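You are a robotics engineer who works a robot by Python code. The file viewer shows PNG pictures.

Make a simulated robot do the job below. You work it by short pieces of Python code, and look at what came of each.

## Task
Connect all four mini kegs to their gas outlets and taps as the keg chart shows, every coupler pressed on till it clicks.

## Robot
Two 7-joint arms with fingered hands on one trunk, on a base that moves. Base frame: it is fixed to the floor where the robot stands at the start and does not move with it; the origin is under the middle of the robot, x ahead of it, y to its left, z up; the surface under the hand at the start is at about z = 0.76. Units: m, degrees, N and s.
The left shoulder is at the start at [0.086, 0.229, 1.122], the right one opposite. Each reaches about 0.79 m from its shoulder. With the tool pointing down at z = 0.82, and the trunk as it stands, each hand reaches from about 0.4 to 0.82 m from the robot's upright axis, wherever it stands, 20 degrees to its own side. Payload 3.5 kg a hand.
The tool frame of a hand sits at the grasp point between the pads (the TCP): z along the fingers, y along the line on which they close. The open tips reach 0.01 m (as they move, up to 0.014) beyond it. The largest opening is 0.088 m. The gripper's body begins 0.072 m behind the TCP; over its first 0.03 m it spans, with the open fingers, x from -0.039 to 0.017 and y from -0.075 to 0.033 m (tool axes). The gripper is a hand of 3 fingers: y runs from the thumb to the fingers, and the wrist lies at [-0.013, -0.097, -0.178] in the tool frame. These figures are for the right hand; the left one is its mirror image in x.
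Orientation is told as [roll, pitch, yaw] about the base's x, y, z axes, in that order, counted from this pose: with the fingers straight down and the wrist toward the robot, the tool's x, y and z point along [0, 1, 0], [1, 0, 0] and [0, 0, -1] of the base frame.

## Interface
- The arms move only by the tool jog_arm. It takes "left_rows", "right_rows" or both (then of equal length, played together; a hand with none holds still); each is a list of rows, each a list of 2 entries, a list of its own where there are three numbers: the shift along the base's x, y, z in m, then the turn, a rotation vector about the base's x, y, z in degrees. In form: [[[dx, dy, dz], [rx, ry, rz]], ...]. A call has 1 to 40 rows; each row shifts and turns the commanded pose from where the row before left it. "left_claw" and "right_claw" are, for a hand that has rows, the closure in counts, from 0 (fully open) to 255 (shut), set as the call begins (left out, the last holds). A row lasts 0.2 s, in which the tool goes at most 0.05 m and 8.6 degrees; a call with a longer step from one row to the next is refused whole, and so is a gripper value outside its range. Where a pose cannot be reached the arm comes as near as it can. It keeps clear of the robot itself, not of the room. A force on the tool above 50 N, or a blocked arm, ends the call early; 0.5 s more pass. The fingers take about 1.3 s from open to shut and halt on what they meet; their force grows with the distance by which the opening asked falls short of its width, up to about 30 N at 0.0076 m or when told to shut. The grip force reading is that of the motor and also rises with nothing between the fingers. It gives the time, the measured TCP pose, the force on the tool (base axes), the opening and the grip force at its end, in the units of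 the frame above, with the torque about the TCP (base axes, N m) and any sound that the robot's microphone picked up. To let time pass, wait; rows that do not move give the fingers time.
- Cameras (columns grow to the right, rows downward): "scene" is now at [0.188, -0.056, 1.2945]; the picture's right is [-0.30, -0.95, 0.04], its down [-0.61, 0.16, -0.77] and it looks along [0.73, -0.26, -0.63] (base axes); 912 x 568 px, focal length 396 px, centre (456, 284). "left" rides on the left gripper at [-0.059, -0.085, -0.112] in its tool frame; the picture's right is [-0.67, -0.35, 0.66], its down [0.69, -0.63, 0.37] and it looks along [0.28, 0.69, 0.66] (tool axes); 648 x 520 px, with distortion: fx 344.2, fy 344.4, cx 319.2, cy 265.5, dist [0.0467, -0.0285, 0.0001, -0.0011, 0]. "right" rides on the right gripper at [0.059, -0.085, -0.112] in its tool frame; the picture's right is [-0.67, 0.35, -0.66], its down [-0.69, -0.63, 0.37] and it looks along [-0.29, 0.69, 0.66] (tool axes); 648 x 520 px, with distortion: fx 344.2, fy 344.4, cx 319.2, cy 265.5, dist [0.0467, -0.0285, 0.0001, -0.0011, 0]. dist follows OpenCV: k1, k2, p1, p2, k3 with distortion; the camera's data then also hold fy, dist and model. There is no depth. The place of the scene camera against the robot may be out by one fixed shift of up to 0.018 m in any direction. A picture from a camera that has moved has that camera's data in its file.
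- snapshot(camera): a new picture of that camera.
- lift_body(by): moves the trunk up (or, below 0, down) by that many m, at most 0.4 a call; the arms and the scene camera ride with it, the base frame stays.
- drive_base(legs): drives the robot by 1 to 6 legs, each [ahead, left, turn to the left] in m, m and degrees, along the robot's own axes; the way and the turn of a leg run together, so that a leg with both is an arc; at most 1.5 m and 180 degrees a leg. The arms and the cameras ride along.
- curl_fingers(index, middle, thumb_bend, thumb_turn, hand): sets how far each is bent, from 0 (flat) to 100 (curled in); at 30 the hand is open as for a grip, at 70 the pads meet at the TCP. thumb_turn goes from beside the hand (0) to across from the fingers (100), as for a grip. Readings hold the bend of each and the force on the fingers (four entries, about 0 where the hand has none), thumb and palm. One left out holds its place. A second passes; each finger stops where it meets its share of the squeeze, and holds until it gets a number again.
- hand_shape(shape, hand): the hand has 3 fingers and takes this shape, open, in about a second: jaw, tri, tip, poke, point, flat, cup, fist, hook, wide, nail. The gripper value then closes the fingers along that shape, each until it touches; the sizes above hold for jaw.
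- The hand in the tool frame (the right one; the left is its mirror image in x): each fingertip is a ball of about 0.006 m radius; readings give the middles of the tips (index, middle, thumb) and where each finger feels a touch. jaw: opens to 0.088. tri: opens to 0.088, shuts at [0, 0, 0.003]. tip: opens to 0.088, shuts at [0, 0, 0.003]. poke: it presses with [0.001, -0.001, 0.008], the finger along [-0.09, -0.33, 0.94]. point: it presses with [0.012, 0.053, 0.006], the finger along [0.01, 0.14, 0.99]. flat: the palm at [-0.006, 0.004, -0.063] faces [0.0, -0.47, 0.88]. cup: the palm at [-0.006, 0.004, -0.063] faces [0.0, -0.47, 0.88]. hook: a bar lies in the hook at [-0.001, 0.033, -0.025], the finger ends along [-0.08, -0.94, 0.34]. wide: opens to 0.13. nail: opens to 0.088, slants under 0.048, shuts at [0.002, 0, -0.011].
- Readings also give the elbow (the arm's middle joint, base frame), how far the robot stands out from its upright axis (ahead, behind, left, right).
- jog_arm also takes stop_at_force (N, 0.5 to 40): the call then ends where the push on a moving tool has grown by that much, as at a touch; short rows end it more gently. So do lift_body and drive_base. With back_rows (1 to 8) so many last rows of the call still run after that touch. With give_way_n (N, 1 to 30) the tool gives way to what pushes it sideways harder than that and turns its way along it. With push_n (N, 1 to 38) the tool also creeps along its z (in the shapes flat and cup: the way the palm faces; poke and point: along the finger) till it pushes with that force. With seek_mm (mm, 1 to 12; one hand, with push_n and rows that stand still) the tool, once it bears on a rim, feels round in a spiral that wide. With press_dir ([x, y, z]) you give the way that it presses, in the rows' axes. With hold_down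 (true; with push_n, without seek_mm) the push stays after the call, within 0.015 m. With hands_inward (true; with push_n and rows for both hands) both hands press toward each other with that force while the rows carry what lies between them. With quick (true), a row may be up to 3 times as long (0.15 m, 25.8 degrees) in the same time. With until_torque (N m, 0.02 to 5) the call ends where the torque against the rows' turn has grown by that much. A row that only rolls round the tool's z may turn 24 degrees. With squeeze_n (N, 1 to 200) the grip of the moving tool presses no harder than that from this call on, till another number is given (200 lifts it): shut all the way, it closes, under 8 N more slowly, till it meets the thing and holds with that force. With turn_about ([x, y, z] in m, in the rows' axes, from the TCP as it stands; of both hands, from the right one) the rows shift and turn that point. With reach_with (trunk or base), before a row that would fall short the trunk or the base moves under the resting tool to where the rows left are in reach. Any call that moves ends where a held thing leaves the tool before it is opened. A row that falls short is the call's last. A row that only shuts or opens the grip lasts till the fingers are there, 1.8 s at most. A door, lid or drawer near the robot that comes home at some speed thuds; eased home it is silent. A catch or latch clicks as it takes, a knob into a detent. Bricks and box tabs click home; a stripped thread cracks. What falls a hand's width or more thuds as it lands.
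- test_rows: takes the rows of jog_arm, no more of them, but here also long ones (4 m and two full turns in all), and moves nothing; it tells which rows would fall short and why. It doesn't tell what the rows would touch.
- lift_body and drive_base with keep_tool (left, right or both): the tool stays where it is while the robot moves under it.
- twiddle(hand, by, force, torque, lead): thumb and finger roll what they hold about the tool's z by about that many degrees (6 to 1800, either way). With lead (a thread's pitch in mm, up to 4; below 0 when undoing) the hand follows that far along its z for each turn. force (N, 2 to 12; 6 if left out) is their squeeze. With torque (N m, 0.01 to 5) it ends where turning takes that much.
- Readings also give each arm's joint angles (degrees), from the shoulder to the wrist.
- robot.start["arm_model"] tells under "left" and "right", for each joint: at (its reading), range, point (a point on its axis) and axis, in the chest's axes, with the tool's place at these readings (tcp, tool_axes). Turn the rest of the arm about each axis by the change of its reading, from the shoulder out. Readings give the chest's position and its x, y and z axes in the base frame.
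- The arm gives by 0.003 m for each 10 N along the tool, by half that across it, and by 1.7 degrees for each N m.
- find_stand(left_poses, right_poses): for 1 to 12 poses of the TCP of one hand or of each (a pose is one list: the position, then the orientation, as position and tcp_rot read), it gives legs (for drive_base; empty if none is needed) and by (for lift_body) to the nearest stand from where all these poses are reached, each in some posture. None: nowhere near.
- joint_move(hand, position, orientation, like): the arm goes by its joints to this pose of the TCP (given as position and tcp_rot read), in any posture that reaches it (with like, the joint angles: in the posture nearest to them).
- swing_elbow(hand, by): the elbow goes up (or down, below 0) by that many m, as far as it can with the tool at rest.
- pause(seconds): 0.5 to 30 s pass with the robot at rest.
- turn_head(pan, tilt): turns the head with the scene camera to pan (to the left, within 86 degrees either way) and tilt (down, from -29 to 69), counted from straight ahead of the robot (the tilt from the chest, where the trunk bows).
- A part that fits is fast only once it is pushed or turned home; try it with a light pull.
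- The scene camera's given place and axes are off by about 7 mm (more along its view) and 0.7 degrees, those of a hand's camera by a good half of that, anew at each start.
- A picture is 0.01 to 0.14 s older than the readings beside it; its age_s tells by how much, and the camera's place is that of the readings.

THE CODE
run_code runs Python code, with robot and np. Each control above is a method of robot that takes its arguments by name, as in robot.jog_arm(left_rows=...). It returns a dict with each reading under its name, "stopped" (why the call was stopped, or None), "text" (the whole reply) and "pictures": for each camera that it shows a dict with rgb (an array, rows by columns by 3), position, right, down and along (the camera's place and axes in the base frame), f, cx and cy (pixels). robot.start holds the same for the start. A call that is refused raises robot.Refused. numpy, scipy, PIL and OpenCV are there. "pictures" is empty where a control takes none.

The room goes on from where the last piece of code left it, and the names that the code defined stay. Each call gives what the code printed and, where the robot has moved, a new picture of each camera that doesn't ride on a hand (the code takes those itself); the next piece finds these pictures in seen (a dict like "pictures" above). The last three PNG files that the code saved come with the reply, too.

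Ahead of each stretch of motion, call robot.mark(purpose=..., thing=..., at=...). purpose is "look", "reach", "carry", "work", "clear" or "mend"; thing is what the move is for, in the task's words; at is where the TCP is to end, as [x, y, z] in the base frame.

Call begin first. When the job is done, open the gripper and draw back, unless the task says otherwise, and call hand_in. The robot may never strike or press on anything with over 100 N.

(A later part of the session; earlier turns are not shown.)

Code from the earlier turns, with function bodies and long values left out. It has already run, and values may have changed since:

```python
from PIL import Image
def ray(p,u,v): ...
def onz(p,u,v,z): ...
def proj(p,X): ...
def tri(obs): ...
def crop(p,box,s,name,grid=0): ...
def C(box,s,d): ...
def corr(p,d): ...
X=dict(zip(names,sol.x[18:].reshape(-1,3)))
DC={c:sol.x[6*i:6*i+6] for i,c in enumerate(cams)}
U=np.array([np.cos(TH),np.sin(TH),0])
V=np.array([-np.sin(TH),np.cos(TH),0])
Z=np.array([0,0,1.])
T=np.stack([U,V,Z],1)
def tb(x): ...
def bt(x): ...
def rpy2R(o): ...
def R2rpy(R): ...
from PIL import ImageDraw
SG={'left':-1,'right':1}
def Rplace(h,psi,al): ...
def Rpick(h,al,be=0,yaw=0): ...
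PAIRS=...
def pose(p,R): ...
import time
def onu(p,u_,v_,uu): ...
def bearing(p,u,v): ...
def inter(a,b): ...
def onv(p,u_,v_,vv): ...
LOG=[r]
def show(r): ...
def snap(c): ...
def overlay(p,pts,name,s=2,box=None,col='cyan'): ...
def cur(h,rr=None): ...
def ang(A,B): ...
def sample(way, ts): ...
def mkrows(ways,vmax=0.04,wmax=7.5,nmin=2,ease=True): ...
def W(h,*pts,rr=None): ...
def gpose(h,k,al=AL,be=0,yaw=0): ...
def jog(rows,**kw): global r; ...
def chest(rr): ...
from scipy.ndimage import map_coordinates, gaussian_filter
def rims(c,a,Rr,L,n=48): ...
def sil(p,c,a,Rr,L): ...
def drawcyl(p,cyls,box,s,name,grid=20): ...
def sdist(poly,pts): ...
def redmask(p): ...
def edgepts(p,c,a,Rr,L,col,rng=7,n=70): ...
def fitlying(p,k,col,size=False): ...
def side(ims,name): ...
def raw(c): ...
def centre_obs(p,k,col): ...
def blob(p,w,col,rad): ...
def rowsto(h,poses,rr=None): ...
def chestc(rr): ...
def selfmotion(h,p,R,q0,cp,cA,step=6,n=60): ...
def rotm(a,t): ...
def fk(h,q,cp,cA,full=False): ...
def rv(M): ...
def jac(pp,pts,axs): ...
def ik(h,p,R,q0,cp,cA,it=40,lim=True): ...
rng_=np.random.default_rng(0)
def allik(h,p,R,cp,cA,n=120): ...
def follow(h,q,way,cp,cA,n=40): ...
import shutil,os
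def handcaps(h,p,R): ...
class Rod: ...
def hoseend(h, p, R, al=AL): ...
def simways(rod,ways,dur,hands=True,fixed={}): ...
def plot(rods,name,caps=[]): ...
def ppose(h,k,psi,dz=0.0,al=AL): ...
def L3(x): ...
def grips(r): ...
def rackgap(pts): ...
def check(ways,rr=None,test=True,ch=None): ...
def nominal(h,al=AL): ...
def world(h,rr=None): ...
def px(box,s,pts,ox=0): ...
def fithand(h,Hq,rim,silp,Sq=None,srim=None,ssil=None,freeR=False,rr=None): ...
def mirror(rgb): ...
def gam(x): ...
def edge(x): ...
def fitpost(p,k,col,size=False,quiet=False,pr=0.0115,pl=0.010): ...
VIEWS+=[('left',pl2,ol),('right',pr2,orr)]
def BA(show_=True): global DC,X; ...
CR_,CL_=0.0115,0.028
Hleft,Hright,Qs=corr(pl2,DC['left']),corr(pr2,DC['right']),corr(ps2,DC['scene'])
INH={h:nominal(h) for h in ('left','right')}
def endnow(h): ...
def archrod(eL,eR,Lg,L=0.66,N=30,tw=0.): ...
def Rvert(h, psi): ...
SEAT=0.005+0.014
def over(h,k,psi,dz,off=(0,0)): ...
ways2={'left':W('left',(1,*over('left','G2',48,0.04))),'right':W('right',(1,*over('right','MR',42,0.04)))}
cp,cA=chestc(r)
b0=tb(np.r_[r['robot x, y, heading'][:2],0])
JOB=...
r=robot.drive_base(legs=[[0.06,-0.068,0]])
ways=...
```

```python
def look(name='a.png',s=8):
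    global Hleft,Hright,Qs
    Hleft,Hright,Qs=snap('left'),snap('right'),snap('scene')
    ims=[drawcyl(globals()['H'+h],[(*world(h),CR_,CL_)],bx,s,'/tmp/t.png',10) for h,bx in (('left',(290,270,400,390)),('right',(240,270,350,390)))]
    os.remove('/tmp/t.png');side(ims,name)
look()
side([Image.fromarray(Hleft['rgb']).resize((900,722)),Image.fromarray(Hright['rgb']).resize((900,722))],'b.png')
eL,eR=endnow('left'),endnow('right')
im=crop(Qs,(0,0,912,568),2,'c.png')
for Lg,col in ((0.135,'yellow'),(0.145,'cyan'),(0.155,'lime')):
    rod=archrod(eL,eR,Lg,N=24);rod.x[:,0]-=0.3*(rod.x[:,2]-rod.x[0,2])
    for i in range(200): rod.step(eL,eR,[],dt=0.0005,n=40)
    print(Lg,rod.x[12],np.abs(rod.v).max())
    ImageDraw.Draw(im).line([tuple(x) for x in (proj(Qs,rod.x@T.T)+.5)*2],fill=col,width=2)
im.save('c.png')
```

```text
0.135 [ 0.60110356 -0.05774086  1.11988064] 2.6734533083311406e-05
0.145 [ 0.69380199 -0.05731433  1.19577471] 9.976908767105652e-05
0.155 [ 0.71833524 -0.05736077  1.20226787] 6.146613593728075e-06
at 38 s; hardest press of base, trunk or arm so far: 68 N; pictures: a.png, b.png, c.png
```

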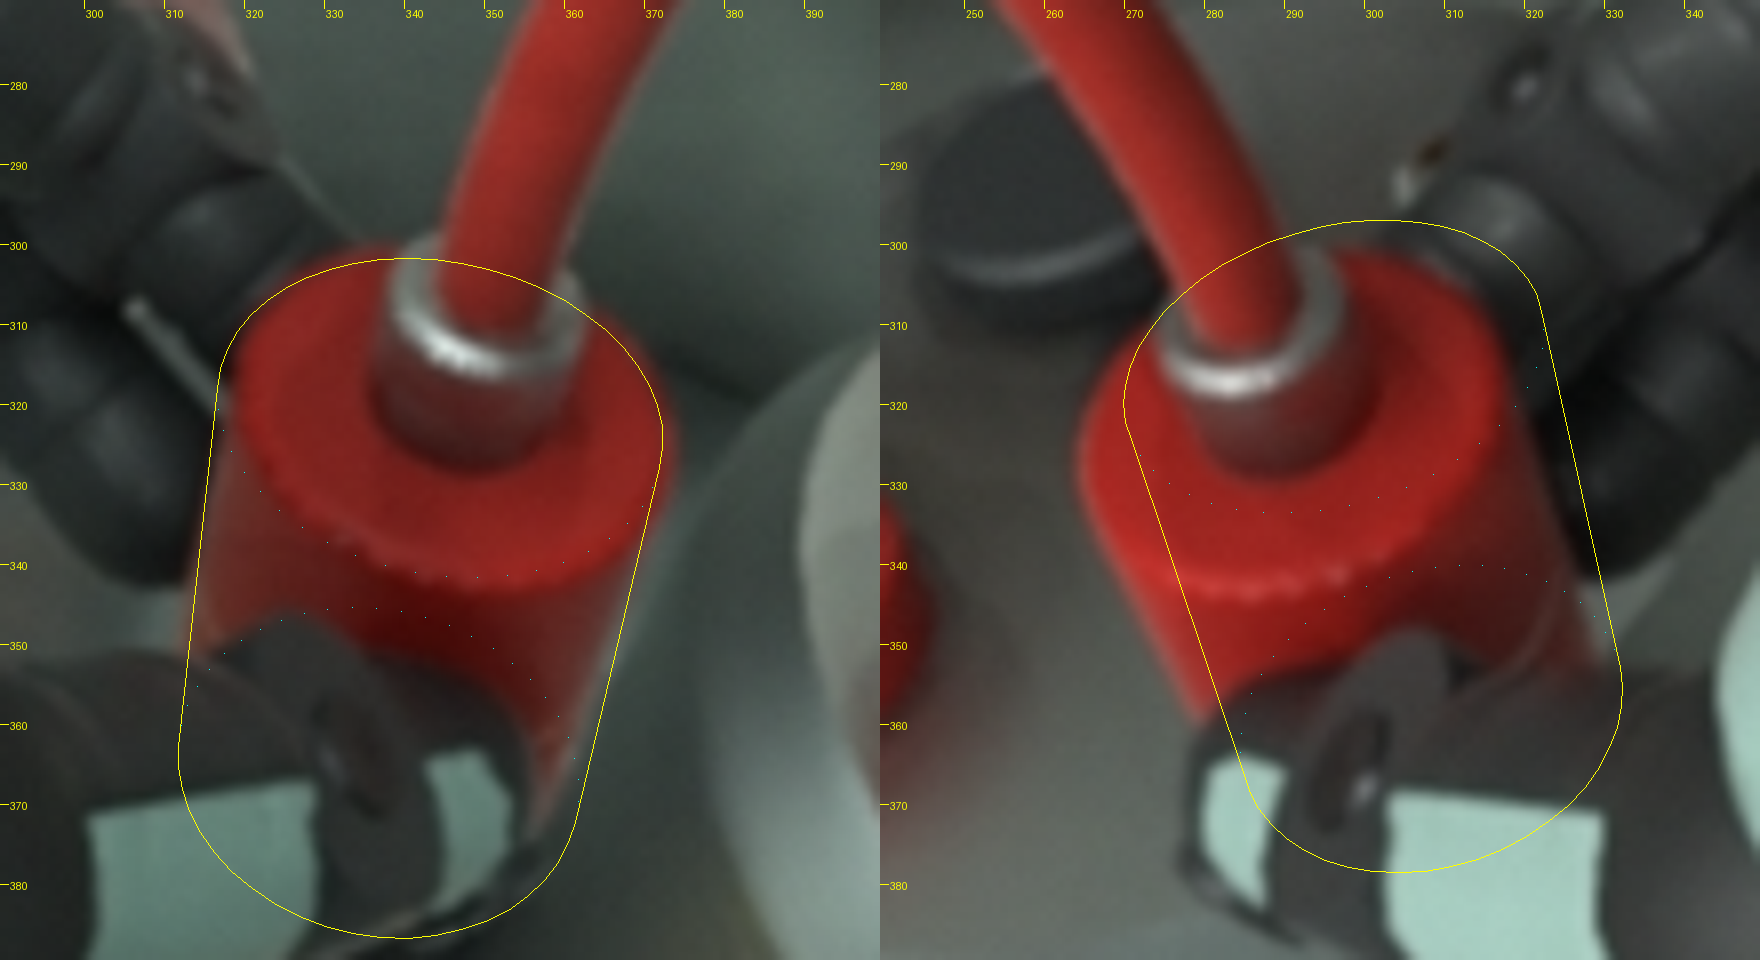

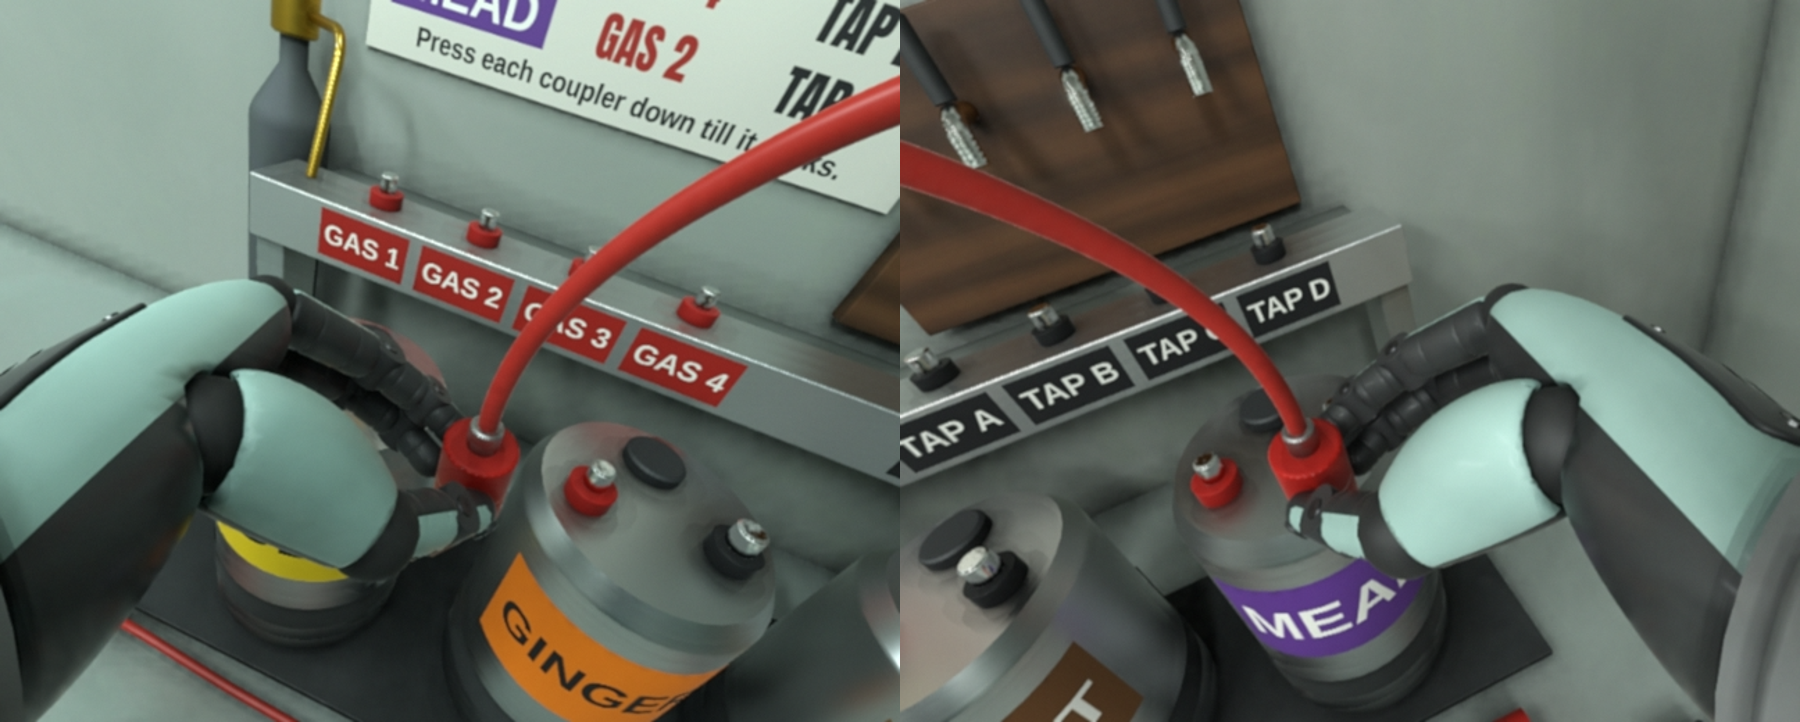

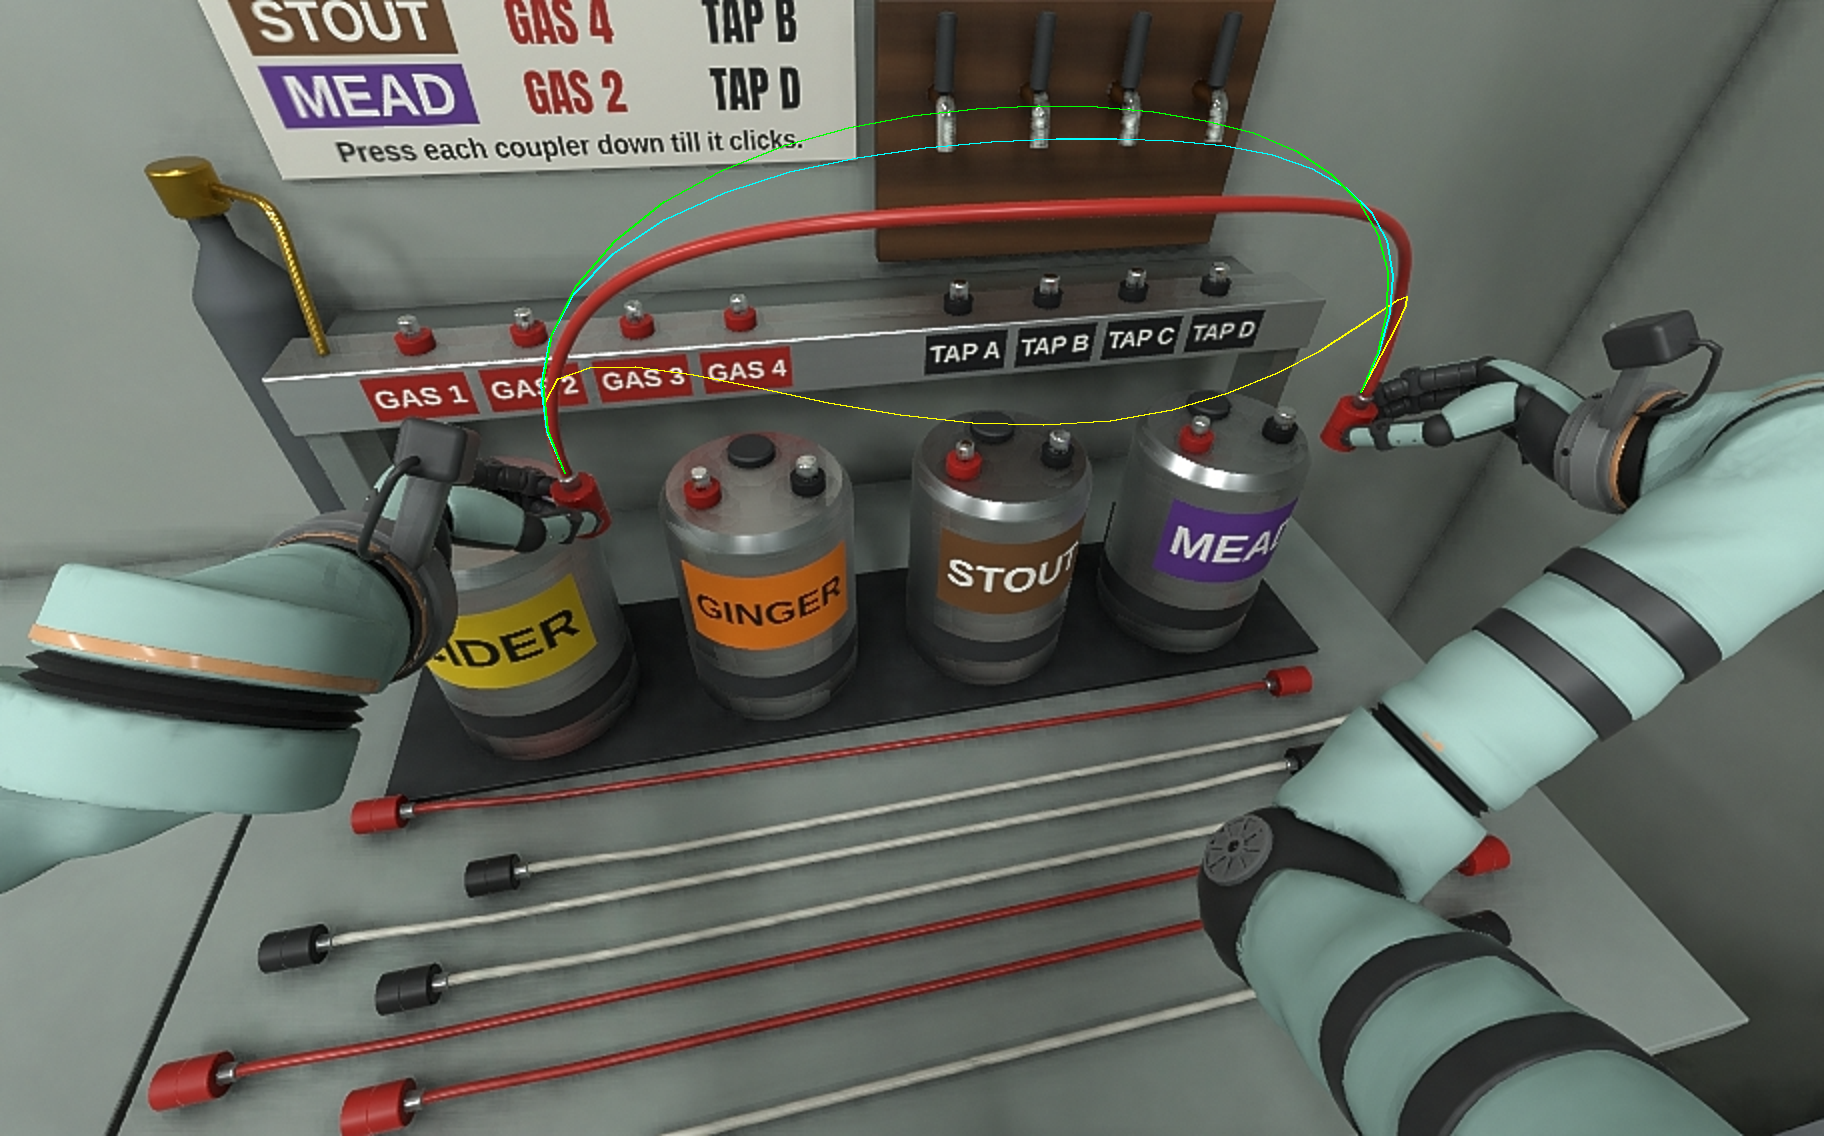

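```python
from scipy.optimize import minimize
FR,FL=0.005,0.008
def gradfield(p,box,sg):
    f=np.log(p['rgb'][box[1]:box[3],box[0]:box[2]].astype(float)+12)
    return [np.stack([gaussian_filter(f[...,c],sg,order=o) for c in range(3)],0) for o in ((0,1),(1,0))]
def modeledges(p,c,a,Rr=None,full=False):
    Rr=Rr or CR_;o=p['position'];w=o-c;w=w-a*(w@a);dist=np.linalg.norm(w);e1=w/dist;e2=np.cross(a,e1);P=[];Tn=[]
    def arc(cc,rad,t):
        P.append(cc+rad*(np.outer(np.cos(t),e1)+np.outer(np.sin(t),e2)));Tn.append(np.outer(-np.sin(t),e1)+np.outer(np.cos(t),e2))
    def line(rad,s0,s1,n):
        th=np.arccos(rad/dist)
        for sg in (1,-1): P.append(c+rad*(np.cos(th)*e1+sg*np.sin(th)*e2)+np.outer(np.linspace(s0,s1,n),a));Tn.append(np.tile(a,(n,1)))
    arc(c+a*CL_/2,Rr,np.radians(np.linspace(-142,142,44)));line(Rr,CL_/2-0.001,-0.002 if not full else -CL_/2,12)
    arc(c+a*CL_/2,FR,np.radians(np.linspace(-75,75,10)));line(FR,CL_/2+0.001,CL_/2+FL-0.001,4);line(0.003,CL_/2+FL+0.001,CL_/2+FL+0.006,4)
    arc(c+a*(CL_/2+FL),0.003,np.radians(np.linspace(-70,70,5)))
    if full: arc(c-a*CL_/2,Rr,np.radians(np.linspace(-80,80,20)))
    P=np.vstack(P);Tn=np.vstack(Tn);uv=proj(p,P);t=proj(p,P+1e-4*Tn)-uv;t/=np.linalg.norm(t,axis=1)[:,None];return uv,np.stack([t[:,1],-t[:,0]],1)
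def edgescore(G,box,uv,n,cap):
    co=[uv[:,1]-box[1],uv[:,0]-box[0]]
    g=np.array([map_coordinates(G[0][c],co,order=1)*n[:,0]+map_coordinates(G[1][c],co,order=1)*n[:,1] for c in range(3)])
    return np.log1p(np.sqrt((g*g).mean(0))/cap).sum()
def touches(h,rr): return [np.array(t) for t in rr.get(h+'_touch',[]) if isinstance(t,(list,tuple))]
def autofit(h,Hq,rr=None,starts=10,pr=True):
    rr=rr or r;p,R=cur(h,rr);c0,a0=INH[h];e1=np.cross(a0,[0,1,0]);e1/=np.linalg.norm(e1);e2=np.cross(a0,e1);box=(230,240,410,420);tc=touches(h,rr)
    def mk(x):
        a=a0+np.radians(x[3]*3)*e1+np.radians(x[4]*3)*e2;a/=np.linalg.norm(a);return c0+x[:3]/1000+(a0-a)*CL_/2,a
    def cost(x,G,cap):
        c,a=mk(x);s=-edgescore(G,box,*modeledges(Hq,p+R@c,R@a),cap)+0.02*(x@x)
        for t in tc: d=t-c;s+=1.5*np.log1p(((np.linalg.norm(d-a*(d@a))-CR_+0.0003)/0.001)**2)
        return s
    G2,G1=gradfield(Hq,box,2.0),gradfield(Hq,box,1.0);best=[]
    for i in range(starts):
        x=rng_.normal(0,1.5,5)*(i>0)
        for G,cap in ((G2,0.02),(G1,0.03)): s=minimize(cost,x,args=(G,cap),method='Nelder-Mead',options=dict(initial_simplex=np.vstack([x,x+np.eye(5)*0.7]),xatol=0.03,fatol=0.02,maxfev=350));x=s.x
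        best.append((s.fun,x))
    best.sort(key=lambda b:b[0]);c,a=mk(best[0][1]);INH[h]=(c,a)
    if pr: print(h,'c',np.round(c*1000,1),'alpha %.1f'%np.degrees(np.arctan2(-a[2],SG[h]*a[0])),'side %.1f'%np.degrees(np.arcsin(a[1])),'tilt uv deg',np.round(np.degrees(tb(R@a)[:2]),1),'scores',np.round([b[0] for b in best[:4]],1),'touch',[round(1000*(np.linalg.norm((t-c)-a*((t-c)@a))-CR_),1) for t in tc])
def drawfit(h,Hq,s=8,extra=[],g=1.0,box=None):
    box=box or dict(left=(290,270,400,390),right=(240,270,350,390))[h]
    im=crop((255*(Hq['rgb']/255.)**g).astype(np.uint8),box,s,'/tmp/t.jpg',10);d=ImageDraw.Draw(im)
    for x,y in (modeledges(Hq,*world(h))[0]-box[:2]+.5)*s: d.ellipse([x-1.5,y-1.5,x+1.5,y+1.5],fill='yellow')
    for w in extra:
        for x,y in (proj(Hq,w)-box[:2]+.5)*s: d.ellipse([x-1.2,y-1.2,x+1.2,y+1.2],fill='cyan')
    return im
t0=time.time()
autofit('left',Hleft);autofit('right',Hright);print(time.time()-t0)
side([drawfit('left',Hleft),drawfit('right',Hright)],'a.png')
```

```text
left c [-2.8 -1.8  7.3] alpha 35.4 side -0.0 tilt uv deg [-3.4  3.9] scores [-160.8 -160.8 -160.8 -160.8] touch [np.float64(-0.4), np.float64(-0.9), np.float64(0.9)]
right c [ 1.7 -2.3  8.5] alpha 33.9 side -4.9 tilt uv deg [-6.5  0.3] scores [-155.6 -155.6 -155.6 -155.6] touch [np.float64(1.4), np.float64(2.5), np.float64(-0.0)]
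12.028507947921753
at 38 s; hardest press of base, trunk or arm so far: 68 N; pictures: a.png
```

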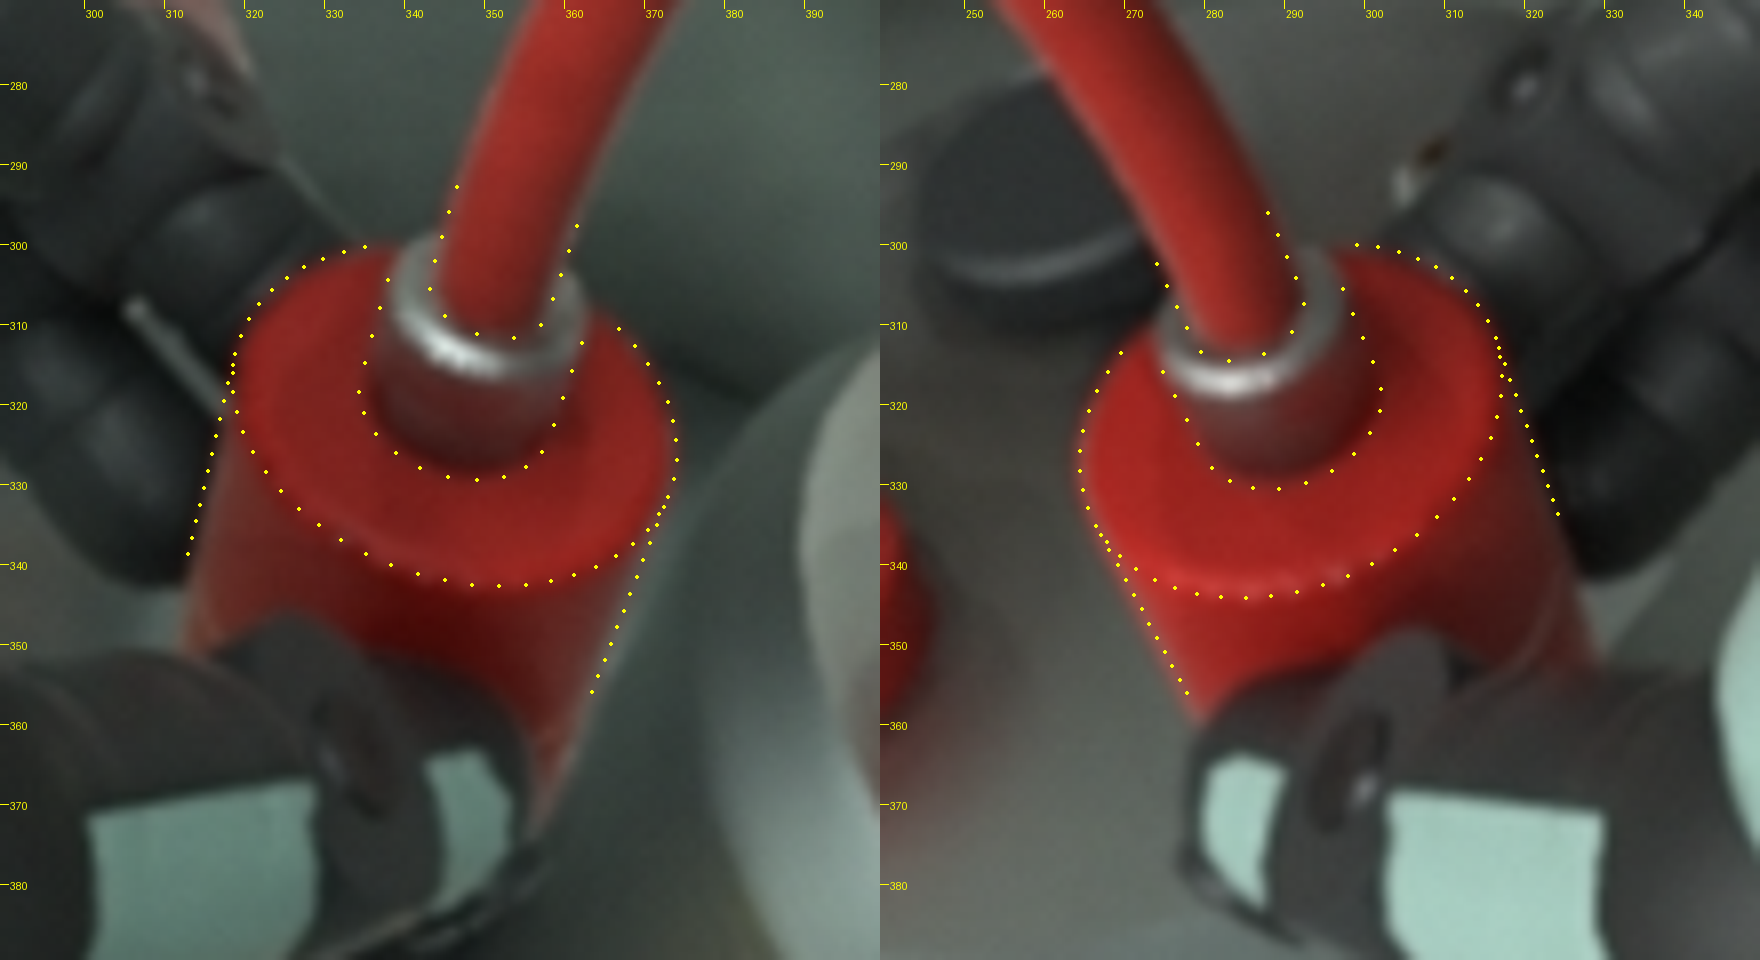

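```python
LG=0.148
def postend(k): return (tb(X[k+'c'])+[0,0,SEAT+0.022],np.array([0,0,1.]),np.array([1.,0,0]))
for nm,sgn in (('a.png',1),('b.png',-1)):
    out=[]
    for j,(l,r_) in PAIRS.items():
        eL,eR=postend(l),postend(r_);rod=archrod(eL,eR,LG,N=22);d=eR[0]-eL[0];nn=np.cross(d,[0,0,1.]);nn/=np.linalg.norm(nn)
        rod.x+=sgn*0.25*np.outer((rod.x[:,2]-np.linspace(eL[0][2],eR[0][2],23))**2/0.25,nn)
        for i in range(110): rod.step(eL,eR,[],dt=0.0007,n=40,damp=3)
        out.append(rod.x.copy());print(j,np.round(rod.x[11],3),end=' ')
    plot(out,nm);print()
```

```text
a [0.705 0.312 1.172] b [ 0.868 -0.019  1.184] c [0.714 0.094 1.164] d [0.715 0.138 1.163] e [0.741 0.025 1.2  ] f [ 0.806 -0.356  1.149] g [ 0.728 -0.152  1.194] h [ 0.85  -0.531  1.147] 
a [1.015 0.08  1.172] b [ 0.869 -0.019  1.184] c [1.005 0.376 1.164] d [ 1.004 -0.148  1.163] e [0.99  0.135 1.2  ] f [0.907 0.061 1.149] g [ 1.002 -0.017  1.194] h [ 0.863 -0.1    1.147]
at 38 s; hardest press of base, trunk or arm so far: 68 N; pictures: a.png, b.png
```

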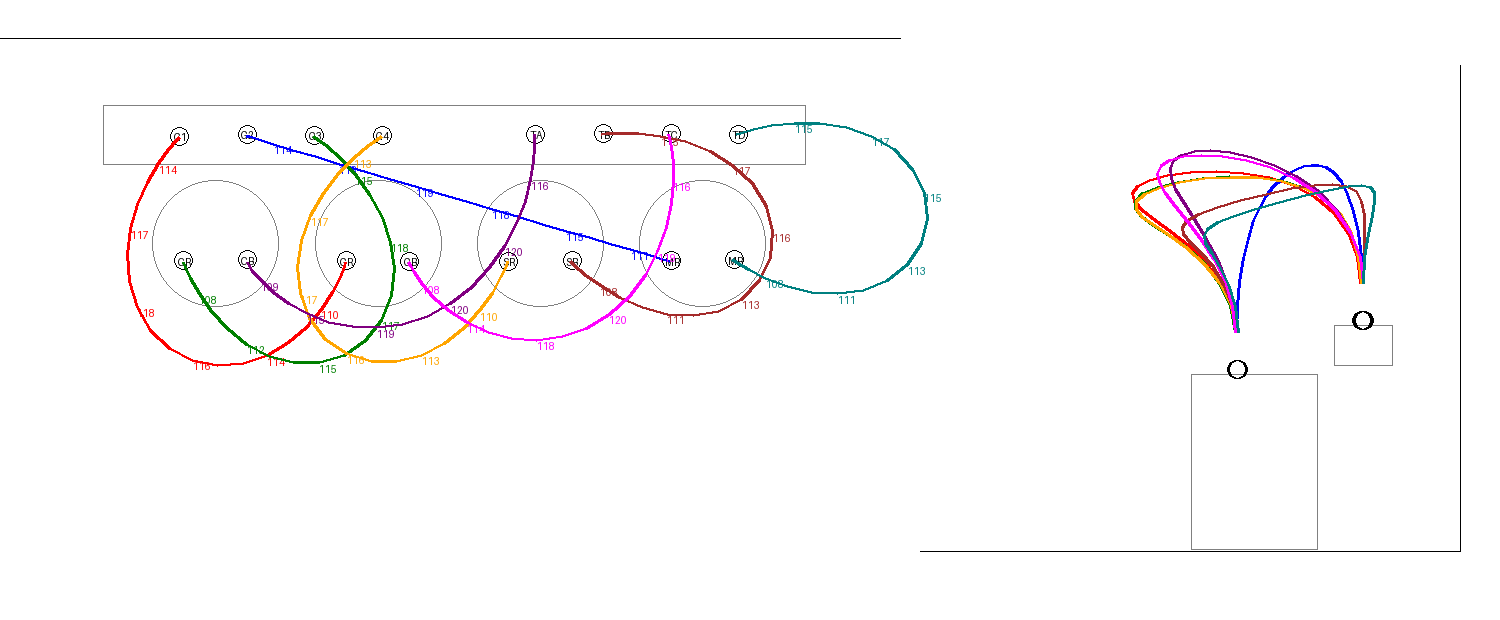

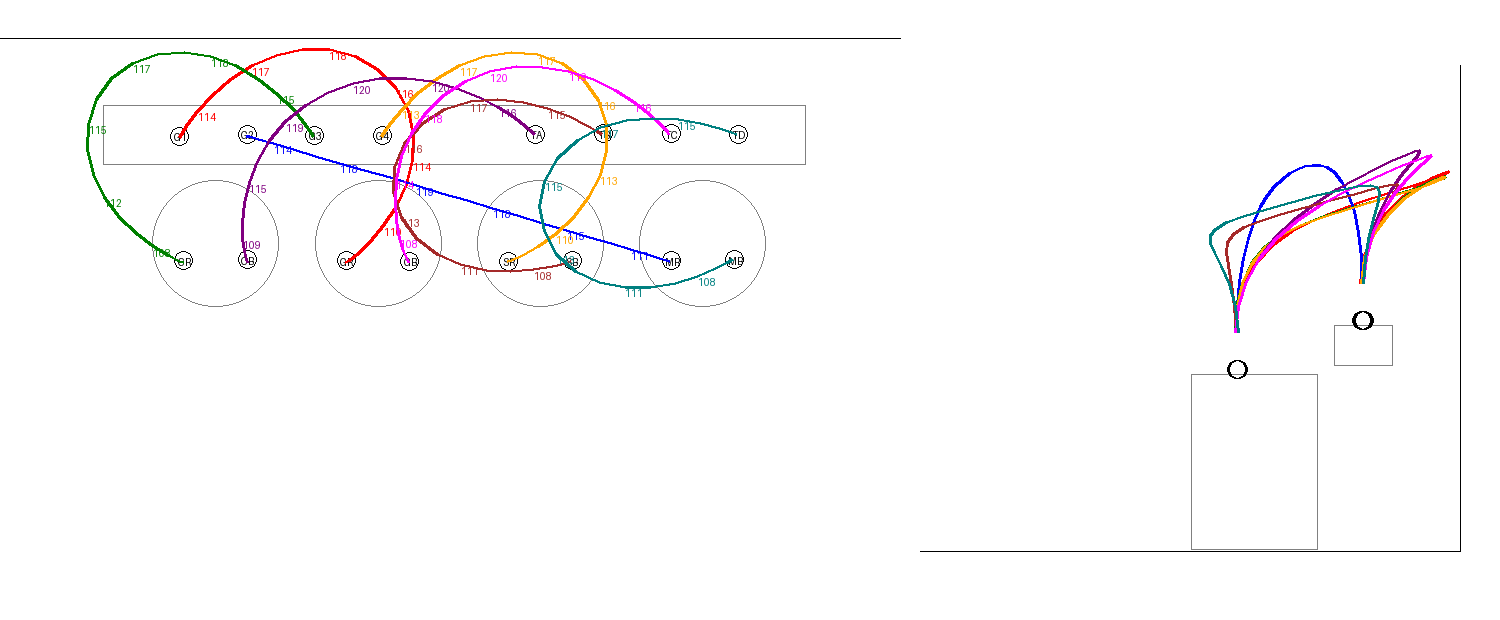

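```python
PR,PL=0.0114,0.0098
def collaredges(p,c):
    a=Z;w=p['position']-c;w=w-a*(w@a);dist=np.linalg.norm(w);e1=w/dist;e2=np.cross(a,e1);P=[];Tn=[]
    for cc,t in ((c+a*PL/2,np.r_[np.linspace(-125,-60,7),np.linspace(60,125,7)]),(c-a*PL/2,np.linspace(-85,85,18))):
        t=np.radians(t);P.append(cc+PR*(np.outer(np.cos(t),e1)+np.outer(np.sin(t),e2)));Tn.append(np.outer(-np.sin(t),e1)+np.outer(np.cos(t),e2))
    th=np.arccos(PR/dist)
    for sg in (1,-1): P.append(c+PR*(np.cos(th)*e1+sg*np.sin(th)*e2)+np.outer(np.linspace(-PL/2,PL/2,6),a));Tn.append(np.tile(a,(6,1)))
    P=np.vstack(P);Tn=np.vstack(Tn);uv=proj(p,P);t=proj(p,P+1e-4*Tn)-uv;t/=np.linalg.norm(t,axis=1)[:,None];return uv,np.stack([t[:,1],-t[:,0]],1)
def seepost(p,k,rng=7):
    c=X[k+'c'];u,v=proj(p,c)[0].astype(int);box=(max(u-45,0),max(v-45,0),min(u+45,p['rgb'].shape[1]),min(v+45,p['rgb'].shape[0]))
    G=gradfield(p,box,1.0);uv,n=collaredges(p,c);best=max((edgescore(G,box,uv+[a,b],n,0.06),a,b) for a in np.arange(-rng,rng+.1,1) for b in np.arange(-rng,rng+.1,1))
    s=minimize(lambda x:-edgescore(G,box,uv+x,n,0.06),best[1:],method='Nelder-Mead',options=dict(initial_simplex=np.array(best[1:])+np.array([[0,0],[.5,0],[0,.5]])))
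    pix=proj(p,c)[0]+s.x;w=onz(p,*pix,c[2]);return pix,tb(w-c)[:2],-s.fun,uv+s.x
def seeposts(p,ks,name=None):
    o={};ims=[]
    for k in ks:
        pix,d,sc,uv=seepost(p,k);o[k+'c']=tuple(pix);print(k,'du,dv mm',np.round(d*1000,1),'score',round(sc),'range',np.round(np.linalg.norm(X[k+'c']-p['position']),2))
        box=(int(pix[0])-30,int(pix[1])-34,int(pix[0])+30,int(pix[1])+26);im=crop(p,box,5,'/tmp/t.jpg');d=ImageDraw.Draw(im);d.text((4,4),k,fill='yellow')
        for x,y in (uv-box[:2]+.5)*5: d.ellipse([x-1,y-1,x+1,y+1],fill='yellow')
        ims.append(im)
    return o,ims
ol,i1=seeposts(Hleft,['G1','G2','G4','GR','GB']);orr,i2=seeposts(Hright,['TA','TB','TD','SB','MR'])
side(i1,'a.png');side(i2,'b.png')
```

```text
G1 du,dv mm [ 0.5 -1.8] score 59 range 0.36
G2 du,dv mm [-1.1 -1.6] score 59 range 0.35
G4 du,dv mm [ 0.3 -0.5] score 58 range 0.36
GR du,dv mm [ 1.2 -1. ] score 59 range 0.25
GB du,dv mm [ 0.8 -0.3] score 46 range 0.28
TA du,dv mm [-1.7  0.6] score 67 range 0.4
TB du,dv mm [-2.7  0.2] score 57 range 0.37
TD du,dv mm [-1.4  0.4] score 56 range 0.35
SB du,dv mm [-0.1  0.8] score 68 range 0.3
MR du,dv mm [-0.1  1. ] score 45 range 0.26
at 38 s; hardest press of base, trunk or arm so far: 68 N; pictures: a.png, b.png
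```

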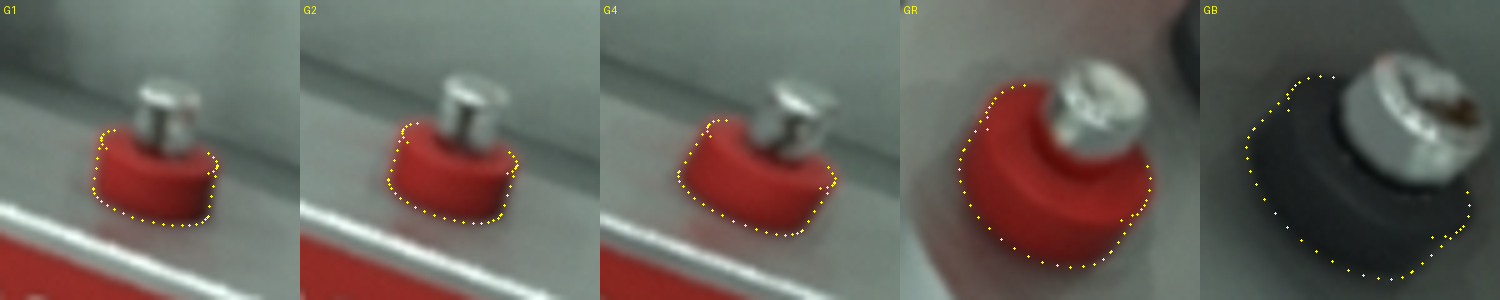

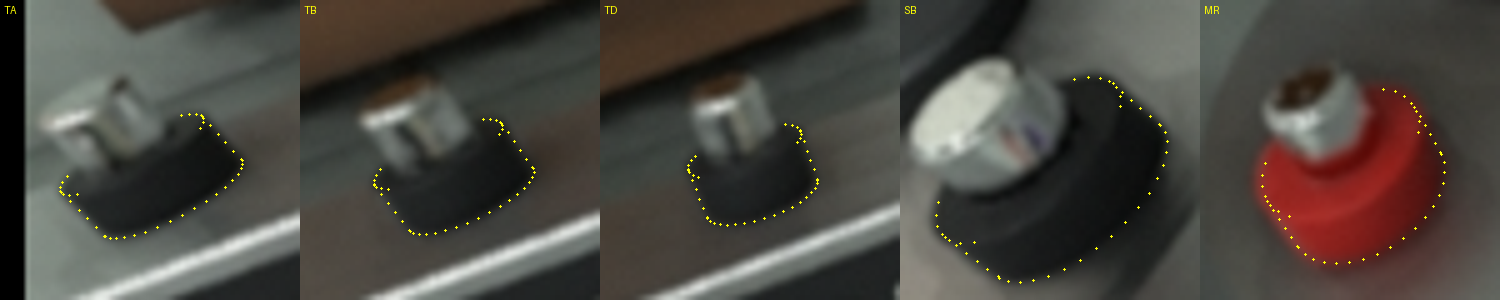

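```python
VIEWS+=[('left',corr(Hleft,-DC['left']),ol),('right',corr(Hright,-DC['right']),orr)]
BA(False)
def mkinh(h,c,al,sd):
    al,sd=np.radians([al,sd]);return np.array(c)/1000,np.array([SG[h]*np.cos(al)*np.cos(sd),np.sin(sd),-np.sin(al)*np.cos(sd)])
INH['left']=mkinh('left',[-2.4,-1.8,8],37,2);INH['right']=mkinh('right',[1.2,-0.5,8.5],33.5,0)
ways={'left':W('left',(0.45,*over('left','G2',48,0.042,(-0.13,-0.02))),(0.85,*over('left','G2',48,0.036,(-0.02,0.0))),(1,*over('left','G2',48,0.024))),'right':W('right',(0.75,*over('right','MR',42,0.045,(-0.01,-0.005))),(1,*over('right','MR',42,0.026)))}
_=check(ways)
rows=mkrows(ways,vmax=0.022);print(len(rows['left_rows']))
jog(rows);show(r);grips(r)
```

```text
rms 0.5003261170697493
[[ 0.0089  0.0053 -0.0037  0.005  -0.02   -0.0054]
 [ 0.0023 -0.0009  0.0035  0.0036 -0.003   0.0005]
 [ 0.0004 -0.0025  0.0014  0.0019 -0.0043 -0.0055]]
left end q [ 88.  41. -46.  69.  54. -67. 125.] err 0.0 elbow [0.54 0.44 1.08] min|q6| 67.0 minz elbow 1.02 
right end q [  61.    6.   48.  106.   42. -109.   70.] err 0.0 elbow [ 0.49 -0.12  0.9 ] min|q6| 109.0 minz elbow 0.9 rack gap 0.161
every row is in reach
19
t 42.8 stopped None
left uvz [0.9364 0.2324 1.0621] rot [-53.0, -2.3, 22.8] F [-0.2 -0.2 -0.2] open 0.0117 grip 29.9 elbow [0.52  0.454 1.062] q [84.9, 38.0, -38.8, 69.5, 51.7, -70.2, 122.2]
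right uvz [ 0.7955 -0.2495  1.0098] rot [56.4, 0.2, -65.7] F [-0.5 -0.5 -0.6] open 0.0141 grip 20.8 elbow [ 0.457 -0.131  0.897] q [57.3, 10.2, 43.2, 106.0, 46.0, -108.4, 75.5]
   left joints allow a turn about the tool's z of: [90.0, -40.0]
   right joints allow a turn about the tool's z of: [110.0, -140.0]
   trunk travel left (down, up): [-0.174, 0.28]
   robot x, y, heading: [0.1721, 0.0863, -17.7]
   stands out: [0.82, 0.256, 0.384, 0.469]
   chest position: [0.2187, 0.0524, 1.0957]
   hardest press of base, trunk or arm so far: 68 N
   stops so far: 3
left open 0.0117 ff [15.4, 8.2, 0.0, 0.0, 24.0, 0.0] tips [[-0.005, 0.0104, 0.0028], [0.008, 0.0094, 0.0029], [0.0007, -0.0152, 0.0022]] touch [[-0.0063, 0.0083, 0.0041], [0.0049, 0.0076, 0.0089], [0.0005, -0.0119, 0.0021]]
right open 0.0141 ff [16.4, 2.2, 0.0, 0.1, 17.8, 0.0] tips [[0.0064, 0.0132, 0.0026], [-0.0086, 0.0114, 0.003], [0.0014, -0.015, 0.0036]] touch [[0.0057, 0.0094, 0.0036], [-0.0075, 0.0095, 0.008], [0.0022, -0.0124, 0.0036]]
at 43 s; hardest press of base, trunk or arm so far: 68 N; pictures: scene
```

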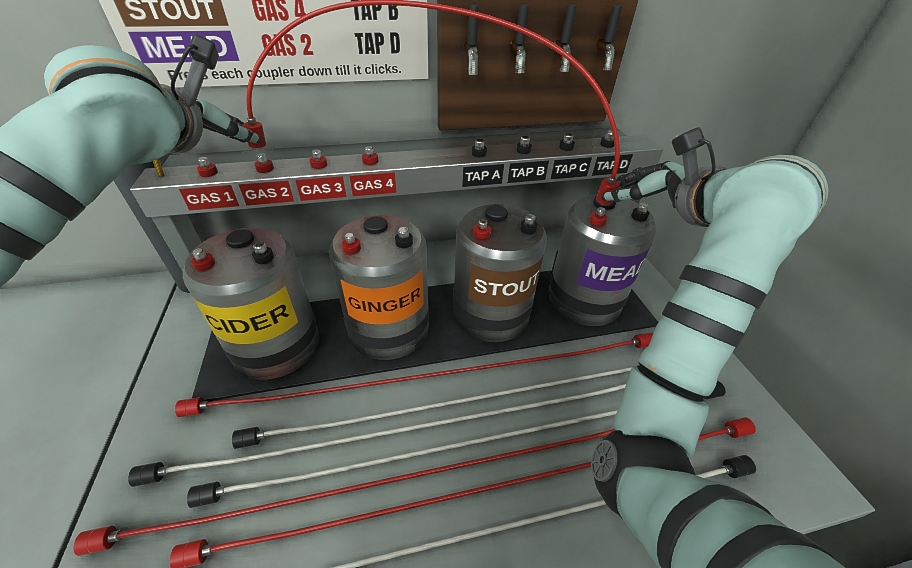

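```python
def autofit(h,Hq,rr=None,starts=4,pr=True):
    rr=rr or r;p,R=cur(h,rr);c0,a0=INH[h];e1=np.cross(a0,[0,1,0]);e1/=np.linalg.norm(e1);e2=np.cross(a0,e1);box=(230,240,410,420);tc=touches(h,rr)
    def mk(x):
        a=a0+np.radians(x[3]*3)*e1+np.radians(x[4]*3)*e2;a/=np.linalg.norm(a);return c0+x[:3]/1000+(a0-a)*CL_/2,a
    def tres(c,a): return np.array([np.linalg.norm((t-c)-a*((t-c)@a))-CR_+0.0003 for t in tc])/0.001
    def cost(x,G,cap):
        c,a=mk(x);return -edgescore(G,box,*modeledges(Hq,p+R@c,R@a),cap)+0.02*(x@x)+1.0*np.log1p(tres(c,a)**2).sum()
    G2,G1=gradfield(Hq,box,2.0),gradfield(Hq,box,1.0);best=[]
    for i in range(starts):
        x=rng_.normal(0,1.5,5)*(i>0)
        for G,cap in ((G2,0.02),(G1,0.03)): s=minimize(cost,x,args=(G,cap),method='Nelder-Mead',options=dict(initial_simplex=np.vstack([x,x+np.eye(5)*0.7]),xatol=0.03,fatol=0.02,maxfev=350));x=s.x
        best.append((s.fun,x))
    best.sort(key=lambda b:b[0]);c,a=mk(best[0][1]);o=R.T@(Hq['position']-p)
    sc=min(np.linspace(.94,1.06,61),key=lambda s:(tres(o+(c-o)*s,a)**2).sum()+((s-1)/0.02)**2);c=o+(c-o)*sc;INH[h]=(c,a);SC[h]=sc
    if pr: print(h,'c',np.round(c*1000,1),'alpha %.1f'%np.degrees(np.arctan2(-a[2],SG[h]*a[0])),'side %.1f'%np.degrees(np.arcsin(a[1])),'tilt uv deg',np.round(np.degrees(tb(R@a)[:2]),1),'scale %.3f'%sc,'scores',np.round([b[0] for b in best[:3]],1),'touch',np.round(tres(c,a),1))
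SC={}
def drawfit(h,Hq,s=7,k=None,g=1.0):
    box=dict(left=(280,265,400,415),right=(240,265,360,415))[h]
    im=crop((255*(Hq['rgb']/255.)**g).astype(np.uint8),box,s,'/tmp/t.jpg',10);d=ImageDraw.Draw(im);c,a=world(h);o=Hq['position']
    for x,y in (modeledges(Hq,o+(c-o)/SC.get(h,1),a)[0]-box[:2]+.5)*s: d.ellipse([x-1.5,y-1.5,x+1.5,y+1.5],fill='yellow')
    if k:
        for x,y in (collaredges(Hq,X[k+'c'])[0]-box[:2]+.5)*s: d.ellipse([x-1.2,y-1.2,x+1.2,y+1.2],fill='cyan')
    return im
def mouth(h,k):
    c,a=world(h);d=tb(c-a*CL_/2-X[k+'c']-PL/2*Z);print(h,k,'mouth - collar top, mm',np.round(d*1000,1));return d
def measure(**hk):
    global Qs
    ims=[];Qs=snap('scene');sims=[]
    for h,k in hk.items():
        Hq=snap(h);globals()['H'+h]=Hq;autofit(h,Hq);mouth(h,k);ims.append(drawfit(h,Hq,k=k,g=1. if k[0]=='G' and k[1].isdigit() or k[1]=='R' else 0.55))
        u,v=proj(Qs,X[k+'c']+0.02*Z)[0].astype(int);box=(u-35,v-35,u+35,v+30);im=crop((255*(Qs['rgb']/255.)**0.75).astype(np.uint8),box,10,'/tmp/t.jpg',10);d=ImageDraw.Draw(im)
        hh=(sil(Qs,*world(h),CR_,CL_)-box[:2]+.5)*10;d.line([tuple(x) for x in np.vstack([hh,hh[:1]])],fill='yellow')
        for x,y in (collaredges(Qs,X[k+'c'])[0]-box[:2]+.5)*10: d.ellipse([x-1.2,y-1.2,x+1.2,y+1.2],fill='cyan')
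        sims.append(im)
    side(ims,'a.png');side(sims,'b.png')
measure(left='G2',right='MR')
ol,i1=seeposts(Hleft,['G3','G4']);orr,i2=seeposts(Hright,['SB','TC']);side(i1+i2,'c.png')
```

```text
left c [-4.7 -2.9  7.3] alpha 32.0 side 0.9 tilt uv deg [ 2.2 -4.7] scale 0.996 scores [-161.6 -161.5 -121.3] touch [0.1 0.1 0.3]
left G2 mouth - collar top, mm [-2.1 -0.9 26.6]
right c [ 1.8 -1.3  8.1] alpha 36.0 side -2.0 tilt uv deg [-3.  -0.3] scale 1.002 scores [-163.8 -163.8 -163.8] touch [-0.2  0.8  0.3]
right MR mouth - collar top, mm [-1.6  0.4 26.4]
G3 du,dv mm [0.1 0.1] score 60 range 0.2
G4 du,dv mm [0.5 0.9] score 25 range 0.23
SB du,dv mm [ 0.1 -1.1] score 33 range 0.21
TC du,dv mm [-4.8 -0.6] score 39 range 0.27
at 44 s; hardest press of base, trunk or arm so far: 68 N; pictures: a.png, b.png, c.png
```

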